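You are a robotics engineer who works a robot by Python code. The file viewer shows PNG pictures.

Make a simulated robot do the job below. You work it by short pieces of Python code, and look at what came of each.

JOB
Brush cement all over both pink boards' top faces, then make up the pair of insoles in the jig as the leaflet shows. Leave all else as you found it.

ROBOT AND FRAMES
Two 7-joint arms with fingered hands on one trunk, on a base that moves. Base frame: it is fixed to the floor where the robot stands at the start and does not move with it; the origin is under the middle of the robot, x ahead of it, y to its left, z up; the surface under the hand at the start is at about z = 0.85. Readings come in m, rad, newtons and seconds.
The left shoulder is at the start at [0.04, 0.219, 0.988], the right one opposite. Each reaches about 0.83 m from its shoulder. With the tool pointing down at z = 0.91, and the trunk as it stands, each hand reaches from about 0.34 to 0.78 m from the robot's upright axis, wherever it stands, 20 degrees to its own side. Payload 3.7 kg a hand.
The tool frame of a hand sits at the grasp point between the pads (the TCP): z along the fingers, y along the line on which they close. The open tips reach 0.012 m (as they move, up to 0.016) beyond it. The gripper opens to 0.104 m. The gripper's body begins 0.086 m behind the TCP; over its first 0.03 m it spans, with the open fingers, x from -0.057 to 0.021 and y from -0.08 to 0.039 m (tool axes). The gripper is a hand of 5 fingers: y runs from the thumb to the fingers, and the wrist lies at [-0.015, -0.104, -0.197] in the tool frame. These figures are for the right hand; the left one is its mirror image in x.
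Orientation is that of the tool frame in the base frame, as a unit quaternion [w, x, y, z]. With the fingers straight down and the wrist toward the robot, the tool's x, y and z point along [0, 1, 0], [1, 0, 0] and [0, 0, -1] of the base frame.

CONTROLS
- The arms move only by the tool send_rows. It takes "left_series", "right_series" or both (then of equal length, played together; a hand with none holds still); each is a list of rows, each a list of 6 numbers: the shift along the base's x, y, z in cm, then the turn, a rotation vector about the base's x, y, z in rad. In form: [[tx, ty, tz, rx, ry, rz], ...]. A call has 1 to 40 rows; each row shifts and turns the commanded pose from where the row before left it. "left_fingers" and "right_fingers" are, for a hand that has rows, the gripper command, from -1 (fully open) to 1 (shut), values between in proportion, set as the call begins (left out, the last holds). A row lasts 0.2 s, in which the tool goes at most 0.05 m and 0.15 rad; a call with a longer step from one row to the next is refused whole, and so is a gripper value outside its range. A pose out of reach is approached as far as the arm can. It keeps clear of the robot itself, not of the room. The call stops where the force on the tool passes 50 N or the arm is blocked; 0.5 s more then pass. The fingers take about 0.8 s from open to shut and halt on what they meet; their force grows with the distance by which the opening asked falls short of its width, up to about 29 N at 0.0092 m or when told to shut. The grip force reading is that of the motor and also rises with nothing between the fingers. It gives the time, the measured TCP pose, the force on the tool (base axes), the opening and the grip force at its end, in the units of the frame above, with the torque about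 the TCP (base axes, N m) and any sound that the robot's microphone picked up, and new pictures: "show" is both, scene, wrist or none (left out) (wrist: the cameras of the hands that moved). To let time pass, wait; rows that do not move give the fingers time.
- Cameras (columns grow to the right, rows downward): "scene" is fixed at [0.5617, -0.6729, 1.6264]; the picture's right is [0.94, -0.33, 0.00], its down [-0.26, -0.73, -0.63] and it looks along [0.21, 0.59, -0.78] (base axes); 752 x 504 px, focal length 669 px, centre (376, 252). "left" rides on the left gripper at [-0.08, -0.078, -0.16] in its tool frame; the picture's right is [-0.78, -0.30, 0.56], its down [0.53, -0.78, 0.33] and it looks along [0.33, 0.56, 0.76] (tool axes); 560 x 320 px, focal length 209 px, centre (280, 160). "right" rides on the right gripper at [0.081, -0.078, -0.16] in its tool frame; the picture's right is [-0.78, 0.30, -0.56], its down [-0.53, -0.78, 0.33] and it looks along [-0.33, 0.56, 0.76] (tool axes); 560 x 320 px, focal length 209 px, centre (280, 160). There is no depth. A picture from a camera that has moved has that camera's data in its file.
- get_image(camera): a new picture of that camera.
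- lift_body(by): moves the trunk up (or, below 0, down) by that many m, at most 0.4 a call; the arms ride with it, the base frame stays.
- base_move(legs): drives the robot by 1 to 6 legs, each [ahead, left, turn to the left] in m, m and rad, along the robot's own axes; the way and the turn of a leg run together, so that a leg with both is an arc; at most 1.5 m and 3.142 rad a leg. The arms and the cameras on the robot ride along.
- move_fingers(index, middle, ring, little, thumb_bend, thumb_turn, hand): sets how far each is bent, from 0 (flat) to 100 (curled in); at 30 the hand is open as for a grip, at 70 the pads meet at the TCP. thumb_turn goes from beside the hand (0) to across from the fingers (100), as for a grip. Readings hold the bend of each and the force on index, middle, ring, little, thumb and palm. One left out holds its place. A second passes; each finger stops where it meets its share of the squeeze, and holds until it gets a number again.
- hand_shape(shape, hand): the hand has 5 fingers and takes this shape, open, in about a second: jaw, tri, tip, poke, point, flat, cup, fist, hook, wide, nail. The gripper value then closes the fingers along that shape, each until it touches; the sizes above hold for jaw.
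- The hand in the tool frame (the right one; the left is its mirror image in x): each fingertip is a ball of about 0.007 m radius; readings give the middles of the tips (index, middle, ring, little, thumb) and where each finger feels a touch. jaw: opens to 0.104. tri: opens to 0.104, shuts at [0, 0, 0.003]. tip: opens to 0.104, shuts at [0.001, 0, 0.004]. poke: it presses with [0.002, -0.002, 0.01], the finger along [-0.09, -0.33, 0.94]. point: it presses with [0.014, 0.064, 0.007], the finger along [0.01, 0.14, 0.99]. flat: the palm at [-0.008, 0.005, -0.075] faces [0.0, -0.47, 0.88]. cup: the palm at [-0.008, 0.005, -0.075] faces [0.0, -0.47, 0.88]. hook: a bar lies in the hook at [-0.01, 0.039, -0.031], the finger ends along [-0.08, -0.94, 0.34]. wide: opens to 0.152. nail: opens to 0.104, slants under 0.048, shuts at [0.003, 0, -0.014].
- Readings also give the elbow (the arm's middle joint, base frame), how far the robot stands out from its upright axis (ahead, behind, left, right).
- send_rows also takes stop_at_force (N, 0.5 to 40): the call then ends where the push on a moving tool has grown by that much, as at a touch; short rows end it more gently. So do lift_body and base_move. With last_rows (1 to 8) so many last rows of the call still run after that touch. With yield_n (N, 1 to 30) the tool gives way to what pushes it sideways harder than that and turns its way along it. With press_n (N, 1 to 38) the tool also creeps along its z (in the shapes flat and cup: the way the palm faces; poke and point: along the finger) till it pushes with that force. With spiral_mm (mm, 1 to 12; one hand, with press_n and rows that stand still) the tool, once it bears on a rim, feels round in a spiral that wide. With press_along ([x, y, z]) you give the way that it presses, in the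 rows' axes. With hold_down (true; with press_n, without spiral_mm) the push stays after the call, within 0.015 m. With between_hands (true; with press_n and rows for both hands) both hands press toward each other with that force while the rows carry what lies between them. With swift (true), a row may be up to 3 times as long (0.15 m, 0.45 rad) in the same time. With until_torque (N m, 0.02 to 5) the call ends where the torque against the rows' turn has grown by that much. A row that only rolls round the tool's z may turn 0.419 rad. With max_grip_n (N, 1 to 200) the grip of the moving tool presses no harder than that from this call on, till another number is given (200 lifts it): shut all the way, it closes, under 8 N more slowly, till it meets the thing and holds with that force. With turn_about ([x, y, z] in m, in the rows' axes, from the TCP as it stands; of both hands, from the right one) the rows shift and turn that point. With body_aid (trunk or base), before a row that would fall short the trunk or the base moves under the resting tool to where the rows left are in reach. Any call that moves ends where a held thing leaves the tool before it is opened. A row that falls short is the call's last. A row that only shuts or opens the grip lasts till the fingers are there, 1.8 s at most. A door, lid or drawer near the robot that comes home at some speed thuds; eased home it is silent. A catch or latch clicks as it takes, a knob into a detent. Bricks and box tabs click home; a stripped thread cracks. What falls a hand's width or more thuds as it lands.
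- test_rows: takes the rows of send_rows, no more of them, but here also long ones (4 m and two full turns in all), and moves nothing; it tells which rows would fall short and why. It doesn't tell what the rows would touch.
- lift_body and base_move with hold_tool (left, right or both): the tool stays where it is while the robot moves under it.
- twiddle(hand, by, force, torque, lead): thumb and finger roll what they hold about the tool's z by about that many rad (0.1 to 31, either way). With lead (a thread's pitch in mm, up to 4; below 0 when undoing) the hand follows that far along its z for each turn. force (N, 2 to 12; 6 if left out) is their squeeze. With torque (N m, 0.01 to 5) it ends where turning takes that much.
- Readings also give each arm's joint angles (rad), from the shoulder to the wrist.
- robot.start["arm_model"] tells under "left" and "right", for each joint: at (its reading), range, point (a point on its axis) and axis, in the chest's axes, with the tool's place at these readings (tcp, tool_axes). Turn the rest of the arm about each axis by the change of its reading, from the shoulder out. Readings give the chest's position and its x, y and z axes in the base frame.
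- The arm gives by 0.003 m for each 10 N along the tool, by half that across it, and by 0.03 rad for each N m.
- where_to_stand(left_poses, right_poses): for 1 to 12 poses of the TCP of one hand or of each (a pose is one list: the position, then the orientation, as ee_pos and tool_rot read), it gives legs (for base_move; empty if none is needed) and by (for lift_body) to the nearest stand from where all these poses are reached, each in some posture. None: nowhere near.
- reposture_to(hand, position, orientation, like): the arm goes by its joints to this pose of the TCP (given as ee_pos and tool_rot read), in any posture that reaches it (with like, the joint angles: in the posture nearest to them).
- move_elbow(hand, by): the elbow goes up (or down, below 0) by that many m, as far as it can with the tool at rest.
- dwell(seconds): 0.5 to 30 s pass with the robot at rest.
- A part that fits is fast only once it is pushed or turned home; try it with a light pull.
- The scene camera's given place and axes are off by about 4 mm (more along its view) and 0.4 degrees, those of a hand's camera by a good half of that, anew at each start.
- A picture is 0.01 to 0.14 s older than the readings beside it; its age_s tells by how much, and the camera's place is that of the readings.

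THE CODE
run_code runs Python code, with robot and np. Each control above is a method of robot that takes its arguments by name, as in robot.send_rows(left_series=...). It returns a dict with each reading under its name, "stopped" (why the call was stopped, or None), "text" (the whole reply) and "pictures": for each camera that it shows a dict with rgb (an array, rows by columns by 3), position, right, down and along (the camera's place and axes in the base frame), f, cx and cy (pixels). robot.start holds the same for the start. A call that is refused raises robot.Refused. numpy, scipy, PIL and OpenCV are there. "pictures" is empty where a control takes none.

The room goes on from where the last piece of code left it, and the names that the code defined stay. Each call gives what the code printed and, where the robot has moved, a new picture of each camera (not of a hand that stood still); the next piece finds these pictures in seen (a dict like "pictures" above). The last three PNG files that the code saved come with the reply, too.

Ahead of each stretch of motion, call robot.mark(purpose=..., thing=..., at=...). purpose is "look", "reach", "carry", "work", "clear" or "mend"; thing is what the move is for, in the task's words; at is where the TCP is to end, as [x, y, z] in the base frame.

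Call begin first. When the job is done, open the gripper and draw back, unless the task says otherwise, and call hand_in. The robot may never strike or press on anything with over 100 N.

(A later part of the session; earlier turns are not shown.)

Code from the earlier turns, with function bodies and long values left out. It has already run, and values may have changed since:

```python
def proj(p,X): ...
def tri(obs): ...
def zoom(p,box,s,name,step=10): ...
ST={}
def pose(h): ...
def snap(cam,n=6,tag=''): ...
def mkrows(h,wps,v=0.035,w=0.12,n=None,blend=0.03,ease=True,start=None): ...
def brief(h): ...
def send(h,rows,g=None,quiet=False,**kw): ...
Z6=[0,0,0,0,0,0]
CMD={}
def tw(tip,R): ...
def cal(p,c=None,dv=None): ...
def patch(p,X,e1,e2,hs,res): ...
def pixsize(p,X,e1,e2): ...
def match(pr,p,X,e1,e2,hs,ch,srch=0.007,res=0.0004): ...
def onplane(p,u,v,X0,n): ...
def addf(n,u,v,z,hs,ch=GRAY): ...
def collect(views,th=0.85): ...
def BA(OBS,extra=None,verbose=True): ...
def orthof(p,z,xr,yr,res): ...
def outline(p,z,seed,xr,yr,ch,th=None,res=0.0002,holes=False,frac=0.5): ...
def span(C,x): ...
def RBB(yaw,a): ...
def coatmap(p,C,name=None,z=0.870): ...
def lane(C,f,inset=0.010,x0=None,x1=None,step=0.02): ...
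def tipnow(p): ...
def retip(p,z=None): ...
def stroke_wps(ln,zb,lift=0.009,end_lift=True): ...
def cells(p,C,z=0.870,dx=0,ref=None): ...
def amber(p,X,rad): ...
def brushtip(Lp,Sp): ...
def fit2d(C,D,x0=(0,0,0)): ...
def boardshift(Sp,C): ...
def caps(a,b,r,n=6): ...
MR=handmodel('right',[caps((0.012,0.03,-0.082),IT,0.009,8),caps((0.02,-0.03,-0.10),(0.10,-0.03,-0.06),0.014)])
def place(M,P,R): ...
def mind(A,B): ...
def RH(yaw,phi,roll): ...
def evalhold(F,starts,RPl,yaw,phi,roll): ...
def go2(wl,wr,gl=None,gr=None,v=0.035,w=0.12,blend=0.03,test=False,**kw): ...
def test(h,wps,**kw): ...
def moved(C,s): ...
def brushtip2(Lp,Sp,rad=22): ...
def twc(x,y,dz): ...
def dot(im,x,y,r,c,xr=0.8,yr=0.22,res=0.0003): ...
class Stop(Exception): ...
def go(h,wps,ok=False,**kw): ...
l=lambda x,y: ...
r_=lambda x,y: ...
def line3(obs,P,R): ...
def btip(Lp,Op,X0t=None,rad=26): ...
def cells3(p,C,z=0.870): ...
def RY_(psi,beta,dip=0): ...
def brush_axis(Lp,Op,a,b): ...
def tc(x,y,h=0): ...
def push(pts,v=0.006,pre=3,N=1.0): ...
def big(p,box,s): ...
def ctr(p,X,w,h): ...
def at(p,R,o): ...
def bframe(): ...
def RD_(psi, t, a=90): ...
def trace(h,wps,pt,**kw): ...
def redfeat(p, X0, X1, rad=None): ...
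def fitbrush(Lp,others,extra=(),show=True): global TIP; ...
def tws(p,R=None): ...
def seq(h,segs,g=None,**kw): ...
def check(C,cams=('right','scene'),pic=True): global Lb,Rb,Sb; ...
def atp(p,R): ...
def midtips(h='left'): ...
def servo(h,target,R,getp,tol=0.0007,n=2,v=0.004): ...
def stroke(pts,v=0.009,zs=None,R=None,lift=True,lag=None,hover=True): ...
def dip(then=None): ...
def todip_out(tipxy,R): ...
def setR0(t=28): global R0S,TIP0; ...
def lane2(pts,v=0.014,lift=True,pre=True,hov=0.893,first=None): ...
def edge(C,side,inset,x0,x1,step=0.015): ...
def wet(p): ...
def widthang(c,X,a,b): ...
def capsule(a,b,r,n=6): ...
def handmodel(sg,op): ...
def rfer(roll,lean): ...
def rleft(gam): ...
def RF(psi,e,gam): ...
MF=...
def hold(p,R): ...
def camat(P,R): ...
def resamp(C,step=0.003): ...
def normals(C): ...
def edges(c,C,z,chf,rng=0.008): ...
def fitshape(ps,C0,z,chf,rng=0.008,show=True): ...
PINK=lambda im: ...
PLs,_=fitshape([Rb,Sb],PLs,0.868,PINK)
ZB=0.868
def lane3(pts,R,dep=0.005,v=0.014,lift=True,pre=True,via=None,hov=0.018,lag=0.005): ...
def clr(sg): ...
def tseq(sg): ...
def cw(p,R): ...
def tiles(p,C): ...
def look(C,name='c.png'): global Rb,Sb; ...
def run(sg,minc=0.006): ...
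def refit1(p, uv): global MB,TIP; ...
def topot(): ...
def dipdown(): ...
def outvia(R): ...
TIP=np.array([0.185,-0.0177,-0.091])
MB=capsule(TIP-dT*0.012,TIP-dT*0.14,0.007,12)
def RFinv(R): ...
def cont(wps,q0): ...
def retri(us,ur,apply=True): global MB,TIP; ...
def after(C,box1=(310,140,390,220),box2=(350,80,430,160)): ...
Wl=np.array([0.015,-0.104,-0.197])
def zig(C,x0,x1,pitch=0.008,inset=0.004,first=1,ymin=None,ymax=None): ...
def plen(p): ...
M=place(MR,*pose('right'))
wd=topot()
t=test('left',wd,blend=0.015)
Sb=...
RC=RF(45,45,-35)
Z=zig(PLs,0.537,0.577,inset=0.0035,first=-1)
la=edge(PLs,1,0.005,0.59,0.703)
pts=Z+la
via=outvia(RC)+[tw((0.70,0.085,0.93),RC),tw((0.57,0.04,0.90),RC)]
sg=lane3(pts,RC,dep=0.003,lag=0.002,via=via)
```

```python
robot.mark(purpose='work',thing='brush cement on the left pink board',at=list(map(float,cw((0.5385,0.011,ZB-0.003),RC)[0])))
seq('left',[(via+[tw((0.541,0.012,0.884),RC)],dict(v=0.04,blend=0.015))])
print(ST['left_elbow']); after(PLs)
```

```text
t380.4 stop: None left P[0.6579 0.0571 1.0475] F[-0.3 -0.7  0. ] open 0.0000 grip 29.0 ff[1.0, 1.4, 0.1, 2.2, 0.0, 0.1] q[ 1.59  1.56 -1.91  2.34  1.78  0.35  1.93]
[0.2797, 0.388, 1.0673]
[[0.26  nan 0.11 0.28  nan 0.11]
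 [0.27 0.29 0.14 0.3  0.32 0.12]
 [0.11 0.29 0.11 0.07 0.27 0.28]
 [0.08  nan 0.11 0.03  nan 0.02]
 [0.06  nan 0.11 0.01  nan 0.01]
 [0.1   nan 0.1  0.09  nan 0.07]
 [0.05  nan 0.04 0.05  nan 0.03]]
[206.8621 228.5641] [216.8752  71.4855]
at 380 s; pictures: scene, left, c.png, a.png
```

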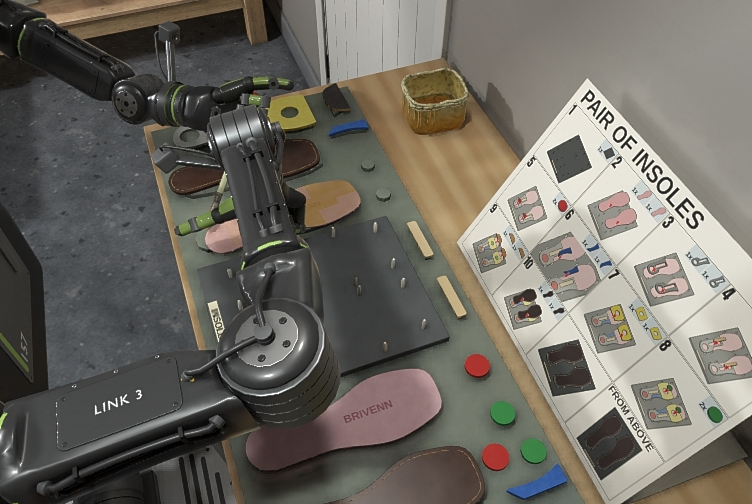

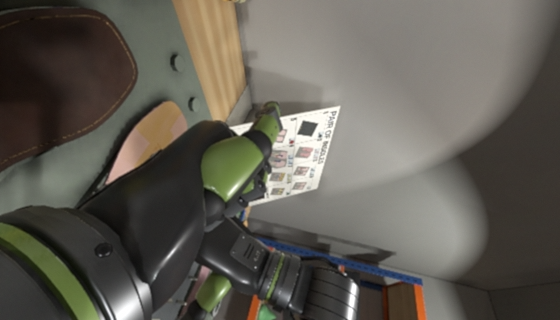

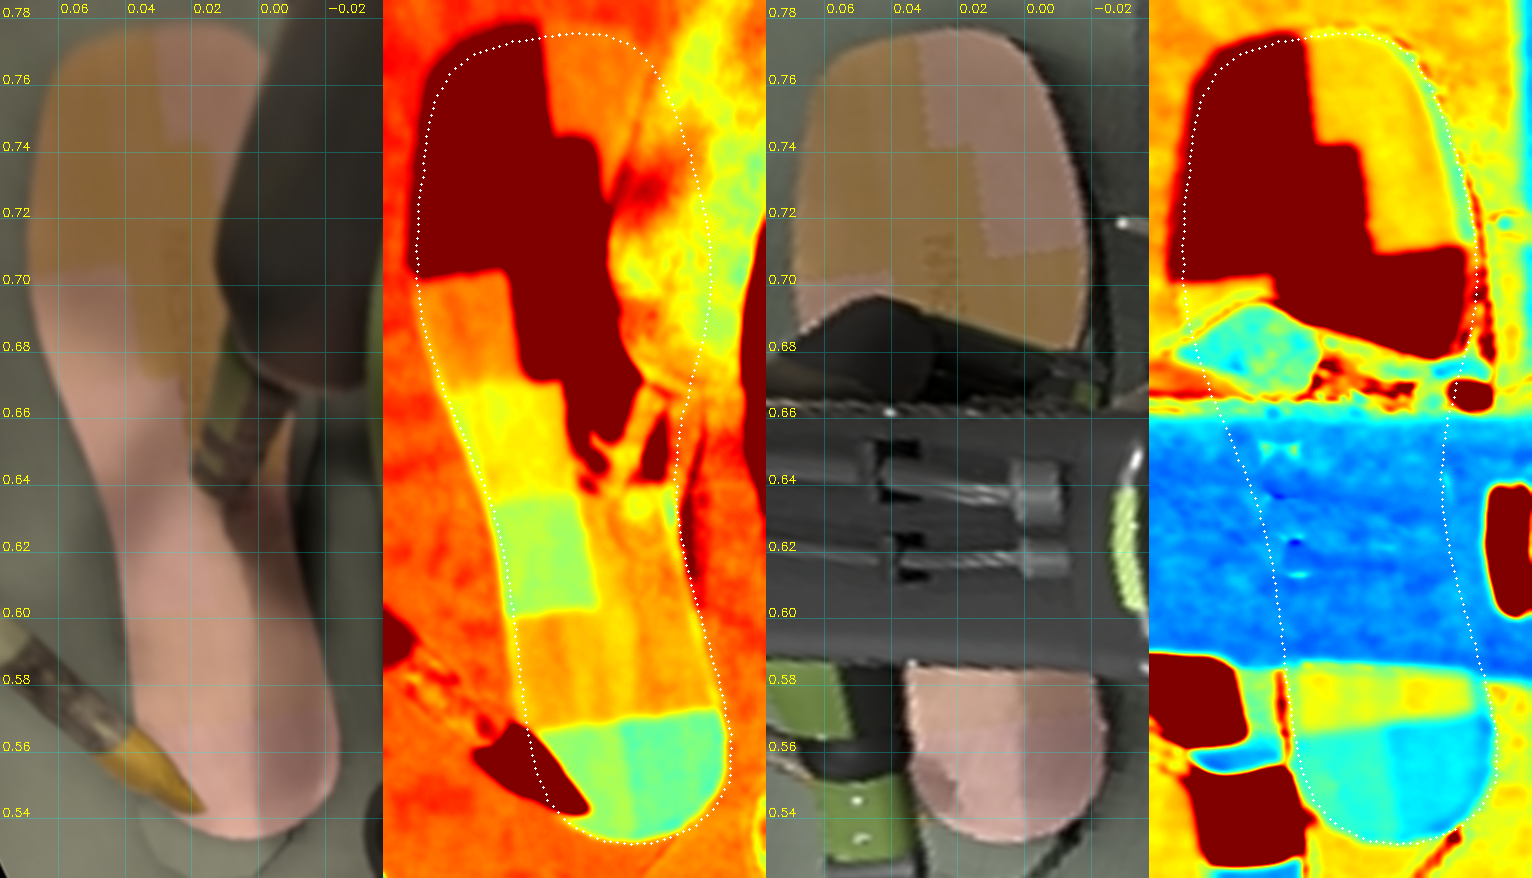

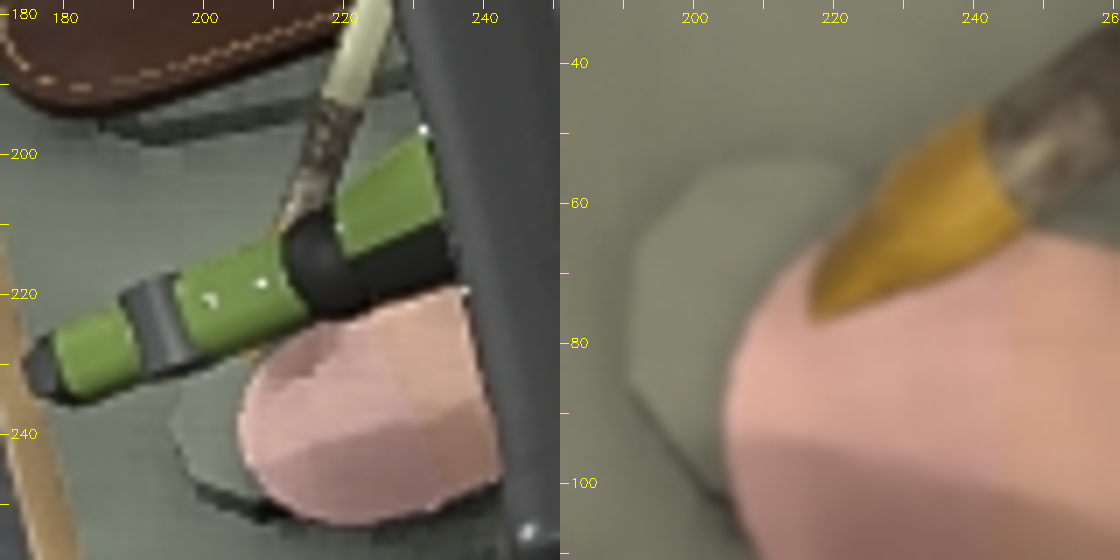

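```python
r=seq('left',[([cw((0.540,0.012,ZB-0.0025),RC)],dict(v=0.008))])
r=send('left',[Z6]*3); print(ST['left_mean force'])
P_,R_=pose('left'); print(P_+R_@TIP)
Rb=snap('right',4); print(proj(cal(Rb),P_+R_@TIP)); zoom(Rb,(185,40,265,120),8,'a.png')
```

```text
t381.6 stop: None left P[0.6556 0.0553 1.03  ] F[ 1.  -0.4  0.6] open 0.0000 grip 29.1 ff[1.4, 1.3, 0.1, 1.9, 0.0, 0.5] q[ 1.55  1.54 -1.94  2.33  1.72  0.4   1.95]
t382.3 stop: None left P[0.6577 0.0536 1.031 ] F[0.5 0.7 1.6] open 0.0000 grip 29.1 ff[1.6, 1.3, 0.0, 1.8, 0.0, 0.5] q[ 1.55  1.54 -1.94  2.33  1.72  0.4   1.95]
[0.46, 0.62, 1.63]
[0.539  0.0125 0.8686]
[212.7814  79.2219]
at 382 s; pictures: scene, left, a.png
```

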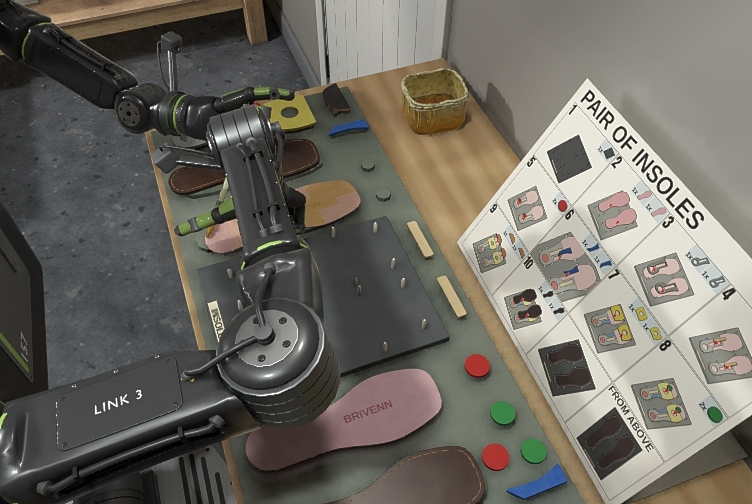

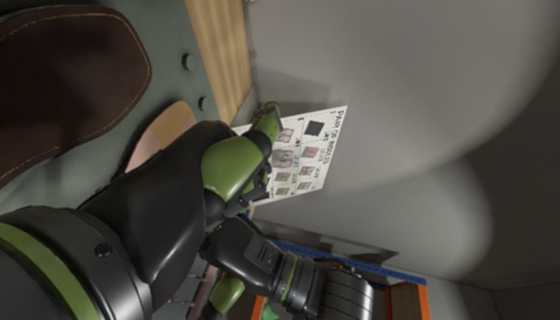

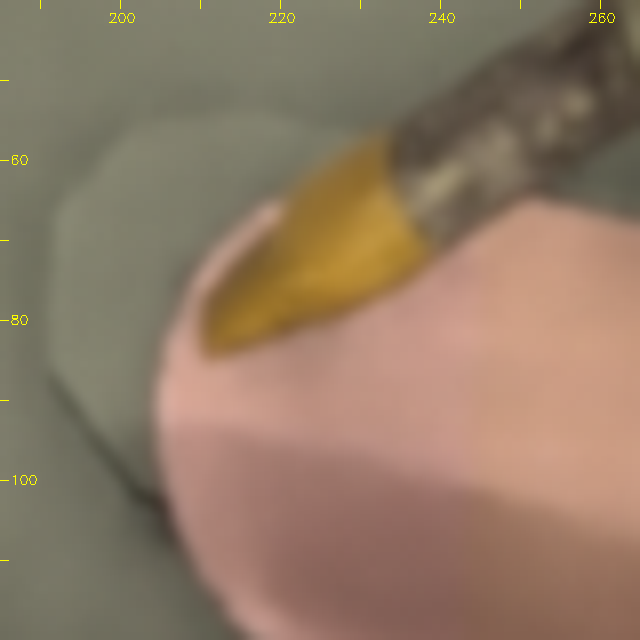

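```python
Z=zig(PLs,0.538,0.578,inset=0.004,first=-1)
pts=[(x,y+0.001) for x,y in Z+edge(PLs,1,0.005,0.59,0.703)]
sg=lane3(pts,RC,dep=0.0025,lag=0.003,pre=False); run(sg); print(brief('left')); after(PLs)
```

```text
left P[0.8185 0.1115 1.0514] F[-0.3  0.  -0.6] open 0.0000 grip 28.8 ff[1.3, 1.7, 0.0, 2.9, 0.0, 0.3] q[ 1.69  1.19 -1.97  1.66  1.09  0.42  2.83]
[[0.26  nan 0.11 0.28  nan 0.11]
 [0.27 0.28 0.24 0.3  0.32 0.11]
 [0.11 0.29 0.13 0.07 0.27 0.28]
 [0.07  nan 0.11 0.03  nan 0.02]
 [0.06  nan 0.11 0.01  nan 0.01]
 [0.1   nan 0.1  0.09  nan 0.08]
 [0.25  nan 0.1  0.27  nan 0.11]]
[302.6545 176.5444] [373.1273  69.041 ]
at 389 s; pictures: scene, left, c.png, a.png
```

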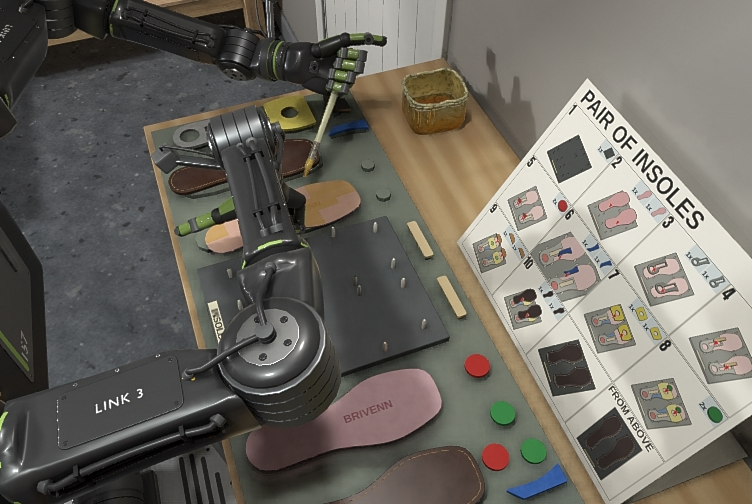

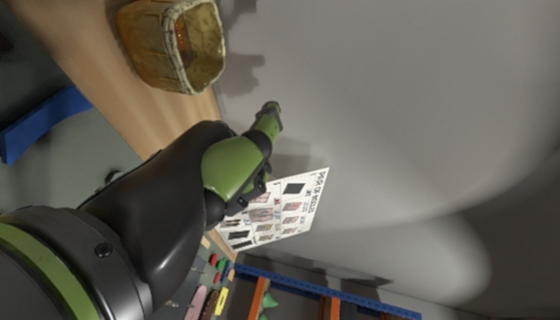

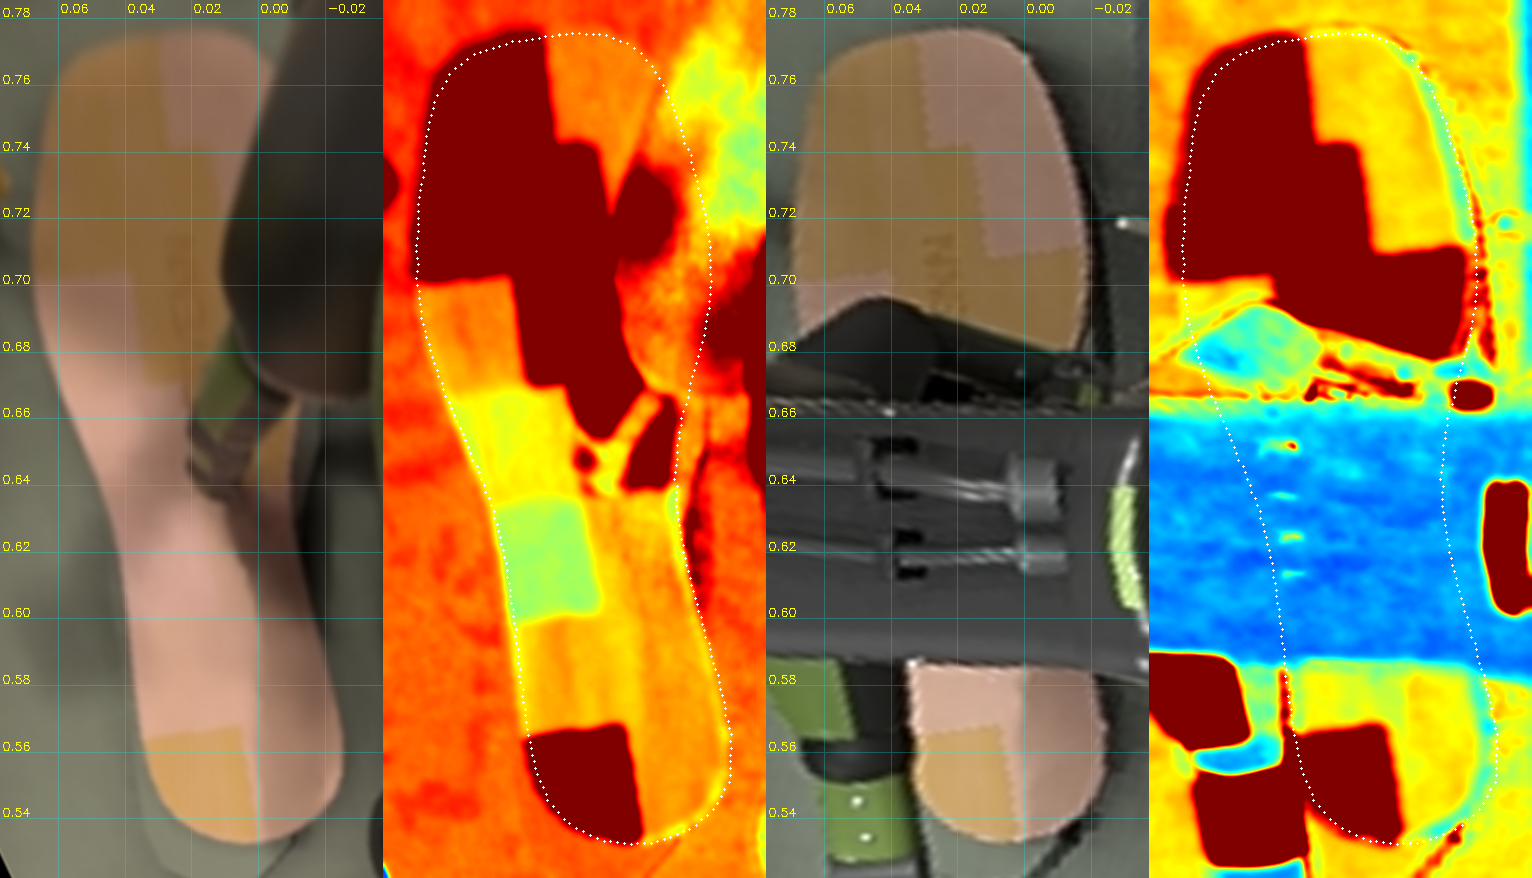

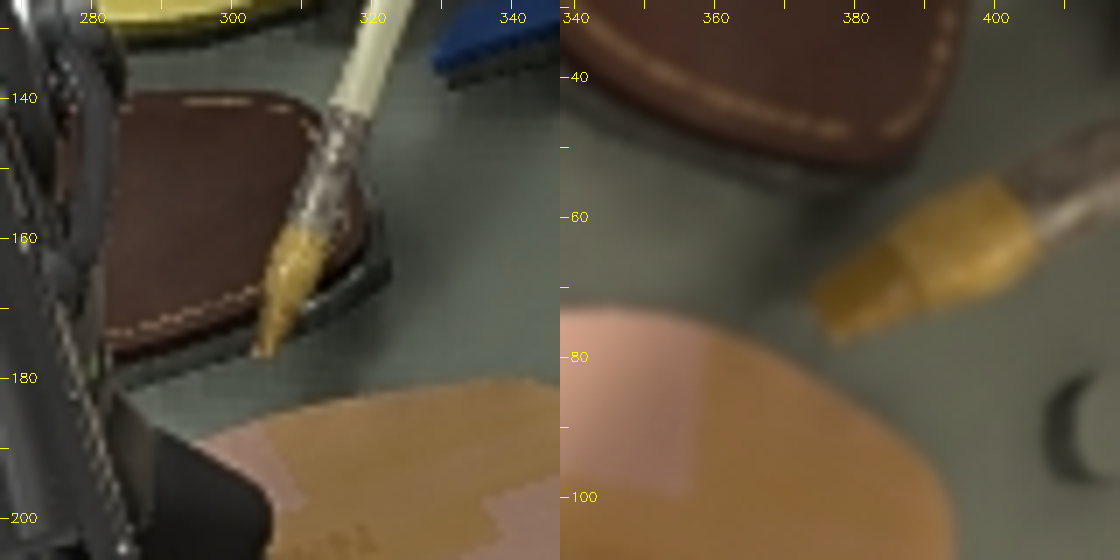

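```python
P_,R_=pose('left'); print(P_+R_@TIP)
X,res=tri([(cal(Sb),304.3,176.7),(cal(Rb),375.6,74.3)]); print(X,res,(X-P_)@R_,TIP)
X2,res=tri([(cal(Sb),310.6,159),(cal(Rb),404,59)]); print(X2,res,(X2-P_)@R_)
X3,res=tri([(cal(Sb),317,142),(cal(Rb),432,43)]); print(X3,res,(X3-P_)@R_)
print(ST['left_elbow'],ST['chest position'],ST['right_ee_pos'])
zoom(Rb,(350,10,470,100),8,'b.png')
```

```text
[0.7006 0.0696 0.8887]
[0.7018 0.0633 0.8931] [array([-0. ,  0.3]), array([ 0.4, -0.3])] [ 0.1851 -0.0208 -0.0794] [ 0.1849 -0.0193 -0.0871]
[0.7181 0.0798 0.9114] [array([0., 0.]), array([ 0.1, -0.1])] [ 0.1561 -0.0156 -0.078 ]
[0.7344 0.097  0.927 ] [array([0. , 0.1]), array([ 0.1, -0.1])] [ 0.1286 -0.0087 -0.0785]
[0.3955, 0.36, 1.0819] [0.2246, -0.1448, 1.0741] [0.6077, -0.0833, 0.8959]
at 389 s; pictures: b.png
```

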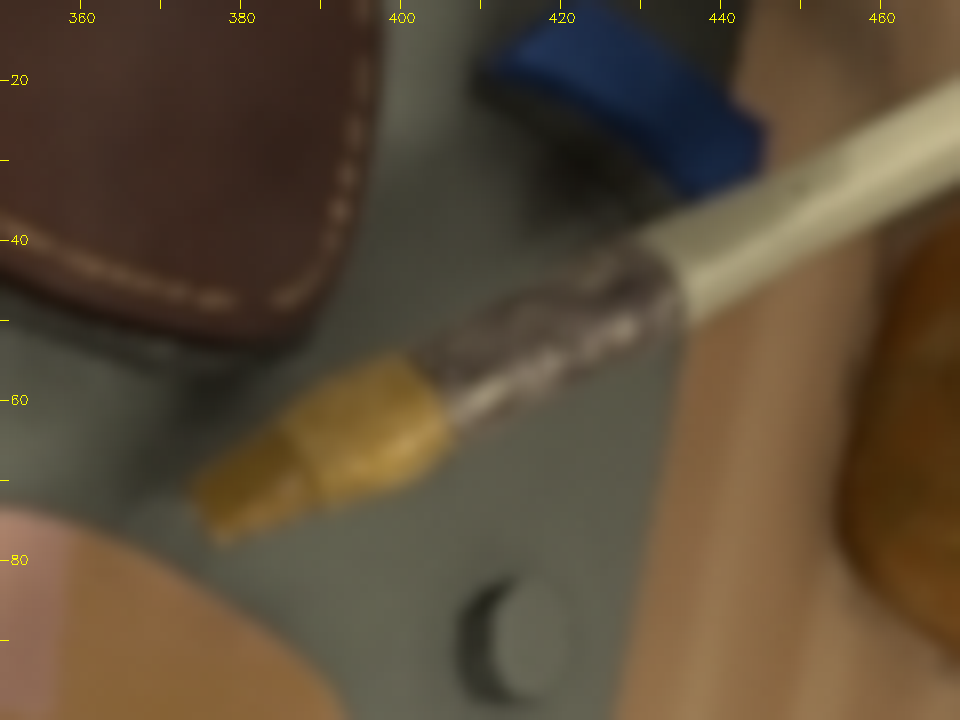

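```python
TIP=np.array([0.1851,-0.0208,-0.0794]); dT=np.array([0.985,-0.16,-0.05]); dT/=np.linalg.norm(dT); MB=capsule(TIP-dT*0.012,TIP-dT*0.14,0.007,12)
def fstroke(pts,R,v=0.011,pn=1.0,z0=None,go_=True,off=(0,0)):
    # force-held stroke from the present contact through pts (tip positions)
    P0,_=CMD.get('left') or pose('left'); zt=(P0+R@TIP)[2]
    wps=[tw((x+off[0],y+off[1],zt),R) for x,y in pts]
    sg=[(wps,dict(v=v,blend=0.004,ease=False))]; c=clr(sg); t=tseq(sg)
    if min(c[:2])<0.006 or 'every row' not in t: print(c,t[:300]); raise Stop('plan')
    rows=mkrows('left',wps,start=(P0,R),v=v,blend=0.004,ease=False); print(len(rows),'rows',c)
    if not go_: return
    for i in range(0,len(rows),40):
        r=send('left',rows[i:i+40],press_n=pn,press_along=[0,0,-1])
        P_,R_=pose('left'); print('tip',P_+R_@TIP)
        if r['stopped']: CMD['left']=None; raise Stop(r['stopped'])
    CMD['left']=(np.r_[wps[-1][0][:2],pose('left')[0][2]],R); return r
lb=edge(PLs,1,0.012,0.585,0.703)[::-1]; print(np.round(lb,3).tolist())
robot.mark(purpose='work',thing='brush cement on the left pink board',at=list(map(float,tw((*lb[-1],ZB),RC)[0])))
seq('left',[([tw((0.704,0.055,0.876),RC),tw((*lb[0],ZB+0.001),RC)],dict(v=0.01,blend=0.003))],quiet=True)
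r=fstroke(lb[1:],RC)
print(r['text'][-600:])
after(PLs)
```

```text
[[0.703, 0.055], [0.686, 0.052], [0.669, 0.046], [0.652, 0.039], [0.636, 0.032], [0.619, 0.028], [0.602, 0.026], [0.585, 0.024]]
12 rows [0.082 0.019 0.917]
t393.1 stop: None left P[0.6997 0.0728 1.0268] F[ 0.1 -0.5  0.4] open 0.0000 grip 28.6 ff[1.7, 2.2, 0.0, 4.1, 0.1, 0.9] q[ 1.52  1.46 -1.89  2.15  1.53  0.39  2.2 ]
tip [0.5831 0.0246 0.8685]
0.0272], [-0.0086, -0.0072, -0.0566], [-0.0251, -0.01, -0.0629], [-0.0365, -0.0102, -0.0668], [0.1023, -0.0333, -0.0574]]
right_touch: [[0.0118, 0.1009, -0.0227], -, -, -, -]
right_joint angles: [1.728, 0.105, -1.59, 1.646, 1.597, -1.431, 0.374]
right_elbow: [0.5775, -0.3832, 1.1228]
left joints allow a turn about the tool's z of: [5.76, 0.0]
trunk travel left (down, up): [-0.311, 0.161]
robot x, y, heading: [0.2237, -0.1482, 0.0]
stands out: [0.536, 0.394, 0.602, 0.284]
chest position: [0.2237, -0.145, 1.074]
chest axes: [[1.0, 0.0018, -0.0006], [-0.0018, 1.0, -0.0018], [0.0006, 0.0018, 1.0]]
[[0.26  nan 0.11 0.28  nan 0.12]
 [0.27 0.29 0.17 0.3  0.32 0.12]
 [0.28 0.29 0.14 0.08 0.27 0.28]
 [0.1   nan 0.11 0.03  nan 0.03]
 [0.06  nan 0.1  0.01  nan 0.01]
 [0.13  nan 0.1  0.1   nan 0.07]
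 [0.25  nan 0.1  0.27  nan 0.11]]
[236.3159 224.1561] [263.3505  79.9291]
at 393 s; pictures: scene, left, c.png, a.png
```

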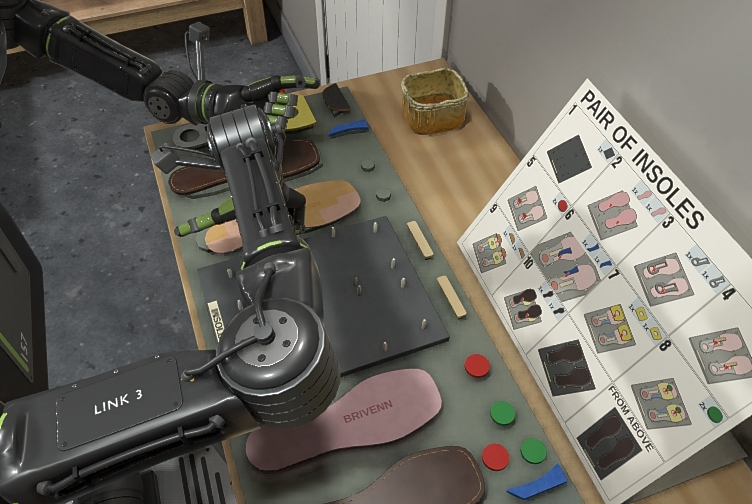

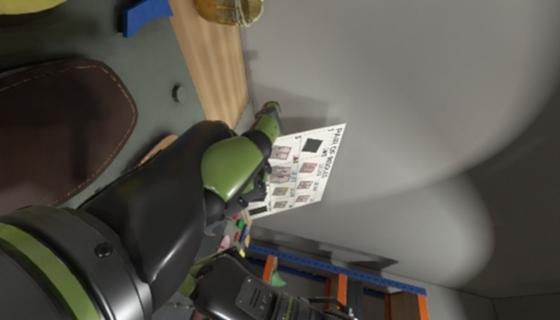

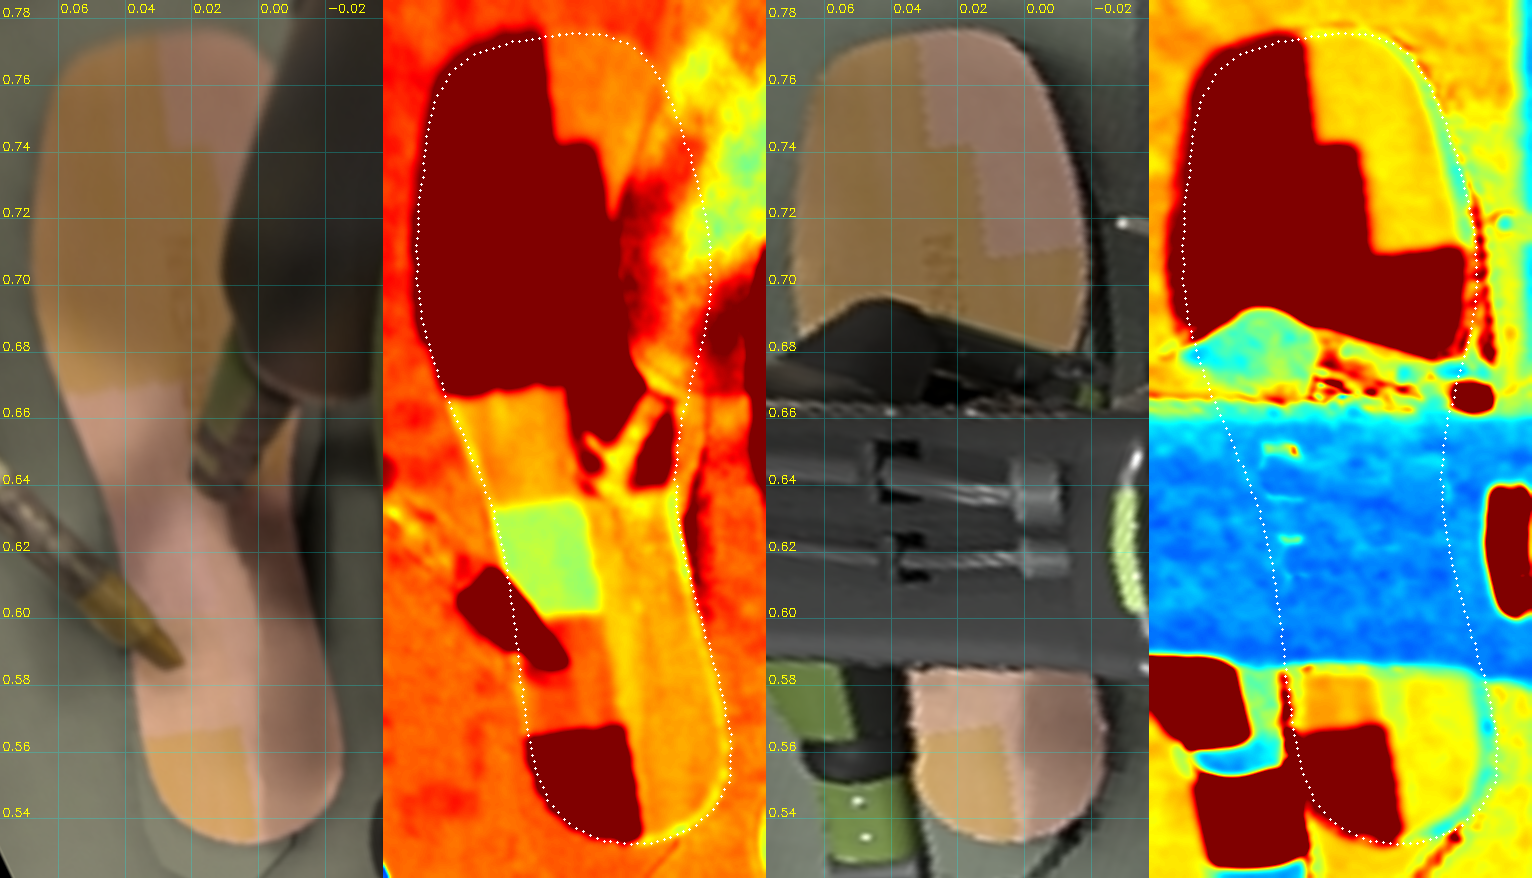

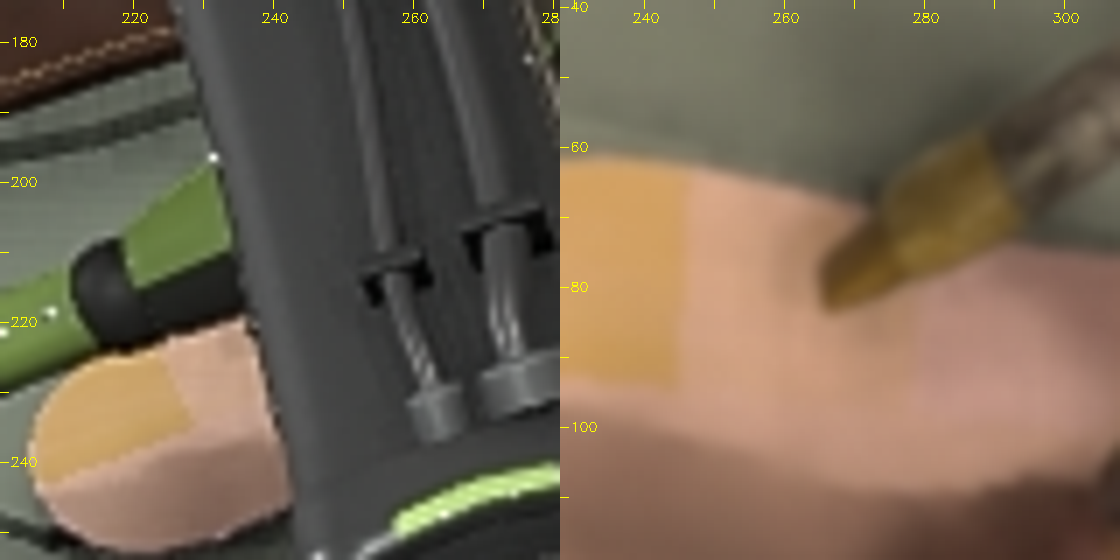

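```python
pts=[(0.591,0.018),(0.591,0.002),(0.584,-0.010),(0.577,-0.018),(0.56,-0.021),(0.546,-0.017),(0.539,-0.008),(0.55,-0.011),(0.578,-0.009),(0.577,-0.001),(0.541,-0.002)]
robot.mark(purpose='work',thing='brush cement on the left pink board',at=list(map(float,tw((*pts[-1],ZB),RC)[0])))
r=fstroke(pts,RC); after(PLs)
```

```text
16 rows [0.031 0.013 0.917]
t396.8 stop: None left P[0.6552 0.0488 1.0242] F[-0.4 -0.3  0.5] open 0.0000 grip 28.4 ff[1.8, 2.1, 0.0, 4.7, 0.0, 1.4] q[ 1.44  1.52 -1.86  2.33  1.77  0.43  1.88]
tip [0.5386 0.0006 0.8659]
[[0.26  nan 0.11 0.28  nan 0.11]
 [0.28 0.29 0.17 0.3  0.32 0.12]
 [0.27 0.29 0.1  0.08 0.27 0.28]
 [0.1   nan 0.14 0.03  nan 0.02]
 [0.06  nan 0.11 0.01  nan 0.01]
 [0.27  nan 0.22 0.23  nan 0.15]
 [0.31  nan 0.21 0.27  nan 0.25]]
[210.1691 244.3001] [211.3227  93.4609]
at 397 s; pictures: scene, left, c.png, a.png
```

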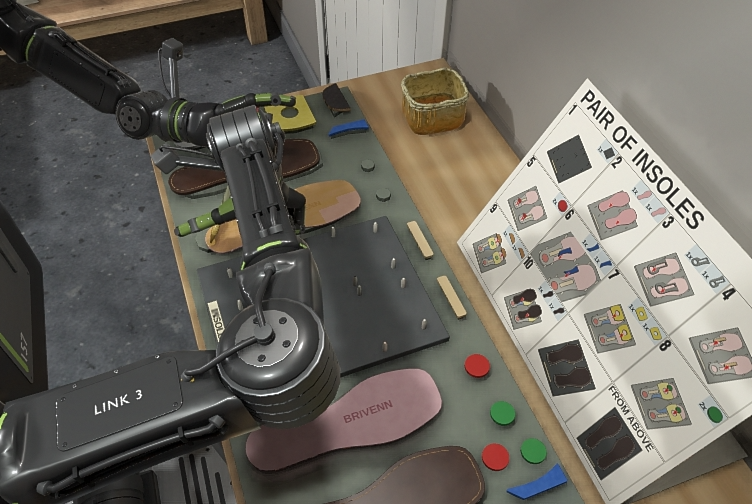

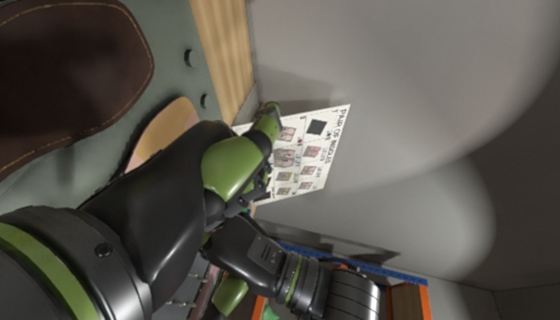

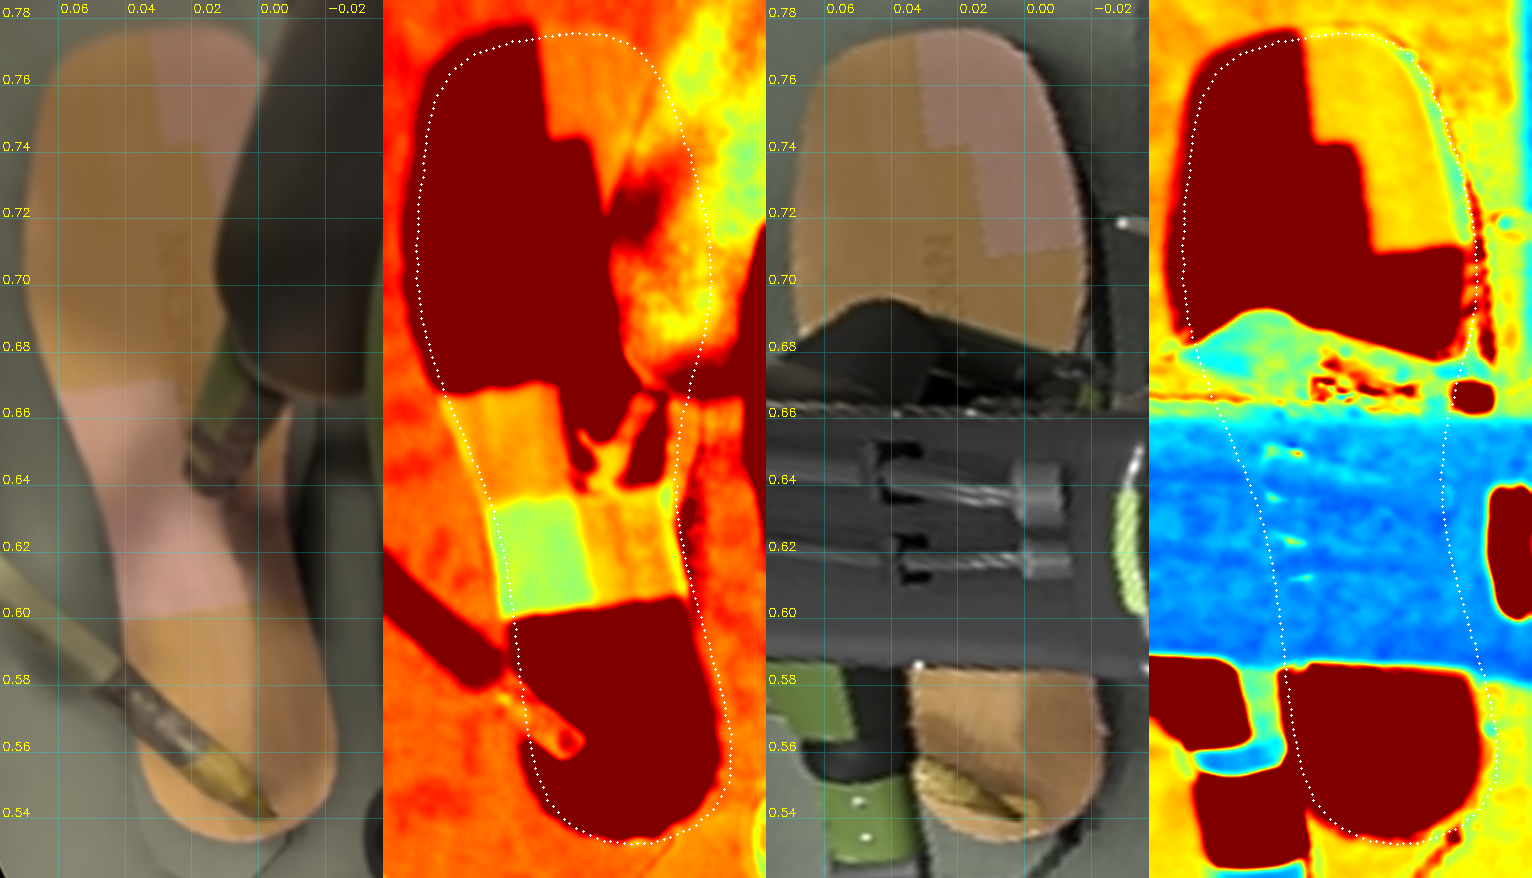

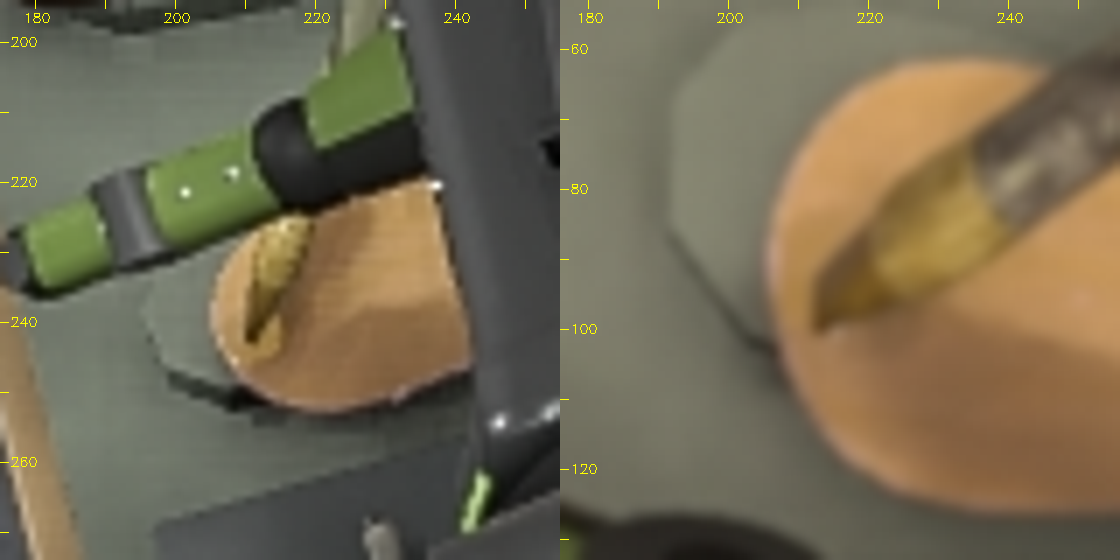

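```python
retri((210.8,242.3),(213,98.5))
P_,R_=pose('left'); print(P_+R_@TIP)
pts=[(0.604,0.011),(0.612,0.016),(0.622,0.020),(0.636,0.023),(0.664,0.031),(0.665,0.051),(0.65,0.045),(0.635,0.040),(0.62,0.036),(0.603,0.034)]
CMD['left']=(P_,RC)
app=[tw((0.543,0.001,0.880),RC),tw((0.595,0.006,0.880),RC),tw((0.601,0.004,ZB+0.001),RC)]
print(clr([(app,dict(v=0.02,blend=0.006))]))
sv=CMD['left']; CMD['left']=app[-1]; fstroke(pts,RC,go_=False); CMD['left']=sv
```

```text
tip [ 0.1807 -0.0252 -0.0689] old [ 0.1851 -0.0208 -0.0794] [array([-0.2,  0.1]), array([0.4, 0. ])]
[ 0.5401 -0.0054  0.8764]
[0.052 0.009 0.907]
14 rows [0.083 0.009 0.907]
at 397 s; pictures: scene
```

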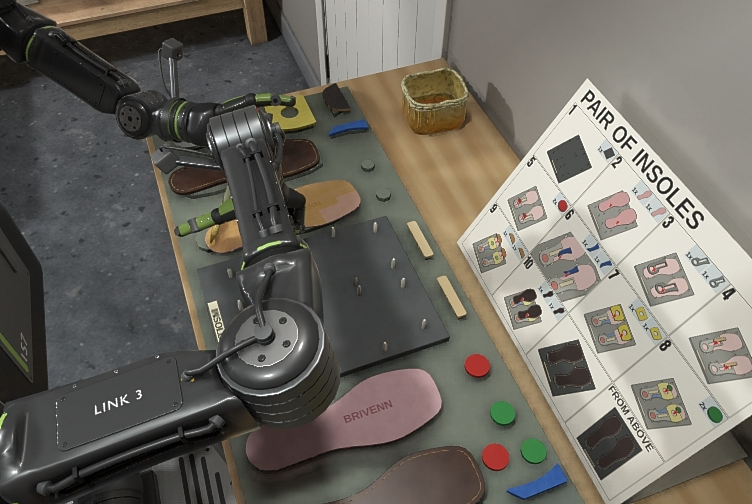

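```python
TIP=(np.array([0.5395,-0.001,0.869])-P_)@R_; print(TIP); MB=capsule(TIP-dT*0.012,TIP-dT*0.14,0.007,12)
pts=[(0.604,0.012),(0.612,0.017),(0.622,0.021),(0.636,0.024),(0.664,0.031),(0.665,0.051),(0.65,0.045),(0.635,0.040),(0.62,0.036),(0.603,0.034)]
app=[tw((0.543,0.001,0.879),RC),tw((0.595,0.008,0.879),RC),tw((0.601,0.006,ZB+0.001),RC)]
robot.mark(purpose='work',thing='brush cement on the left pink board',at=list(map(float,tw((*pts[-1],ZB),RC)[0])))
sg=[(app,dict(v=0.022,blend=0.006))]; run(sg)
r=fstroke(pts,RC); after(PLs)
```

```text
[ 0.1835 -0.0217 -0.0763]
14 rows [0.082 0.011 0.914]
t401.4 stop: None left P[0.7193 0.0831 1.0278] F[-0.6 -0.3 -1.1] open 0.0000 grip 20.4 ff[3.4, 1.7, 0.1, 2.6, 4.1, 0.9] q[ 1.42  1.43 -1.76  2.07  1.41  0.37  2.33]
tip [0.6053 0.0335 0.8713]
[[0.14  nan 0.14 0.14  nan 0.12]
 [0.26 0.13 0.17 0.28 0.12 0.11]
 [0.28 0.3  0.1  0.09 0.26 0.29]
 [0.25  nan 0.15 0.03  nan 0.02]
 [0.1   nan 0.12 0.01  nan 0.01]
 [0.08  nan 0.21 0.06  nan 0.16]
 [0.24  nan 0.23 0.28  nan 0.27]]
[249.2696 215.1558] [286.8404  78.0242]
at 402 s; pictures: scene, left, c.png, a.png
```

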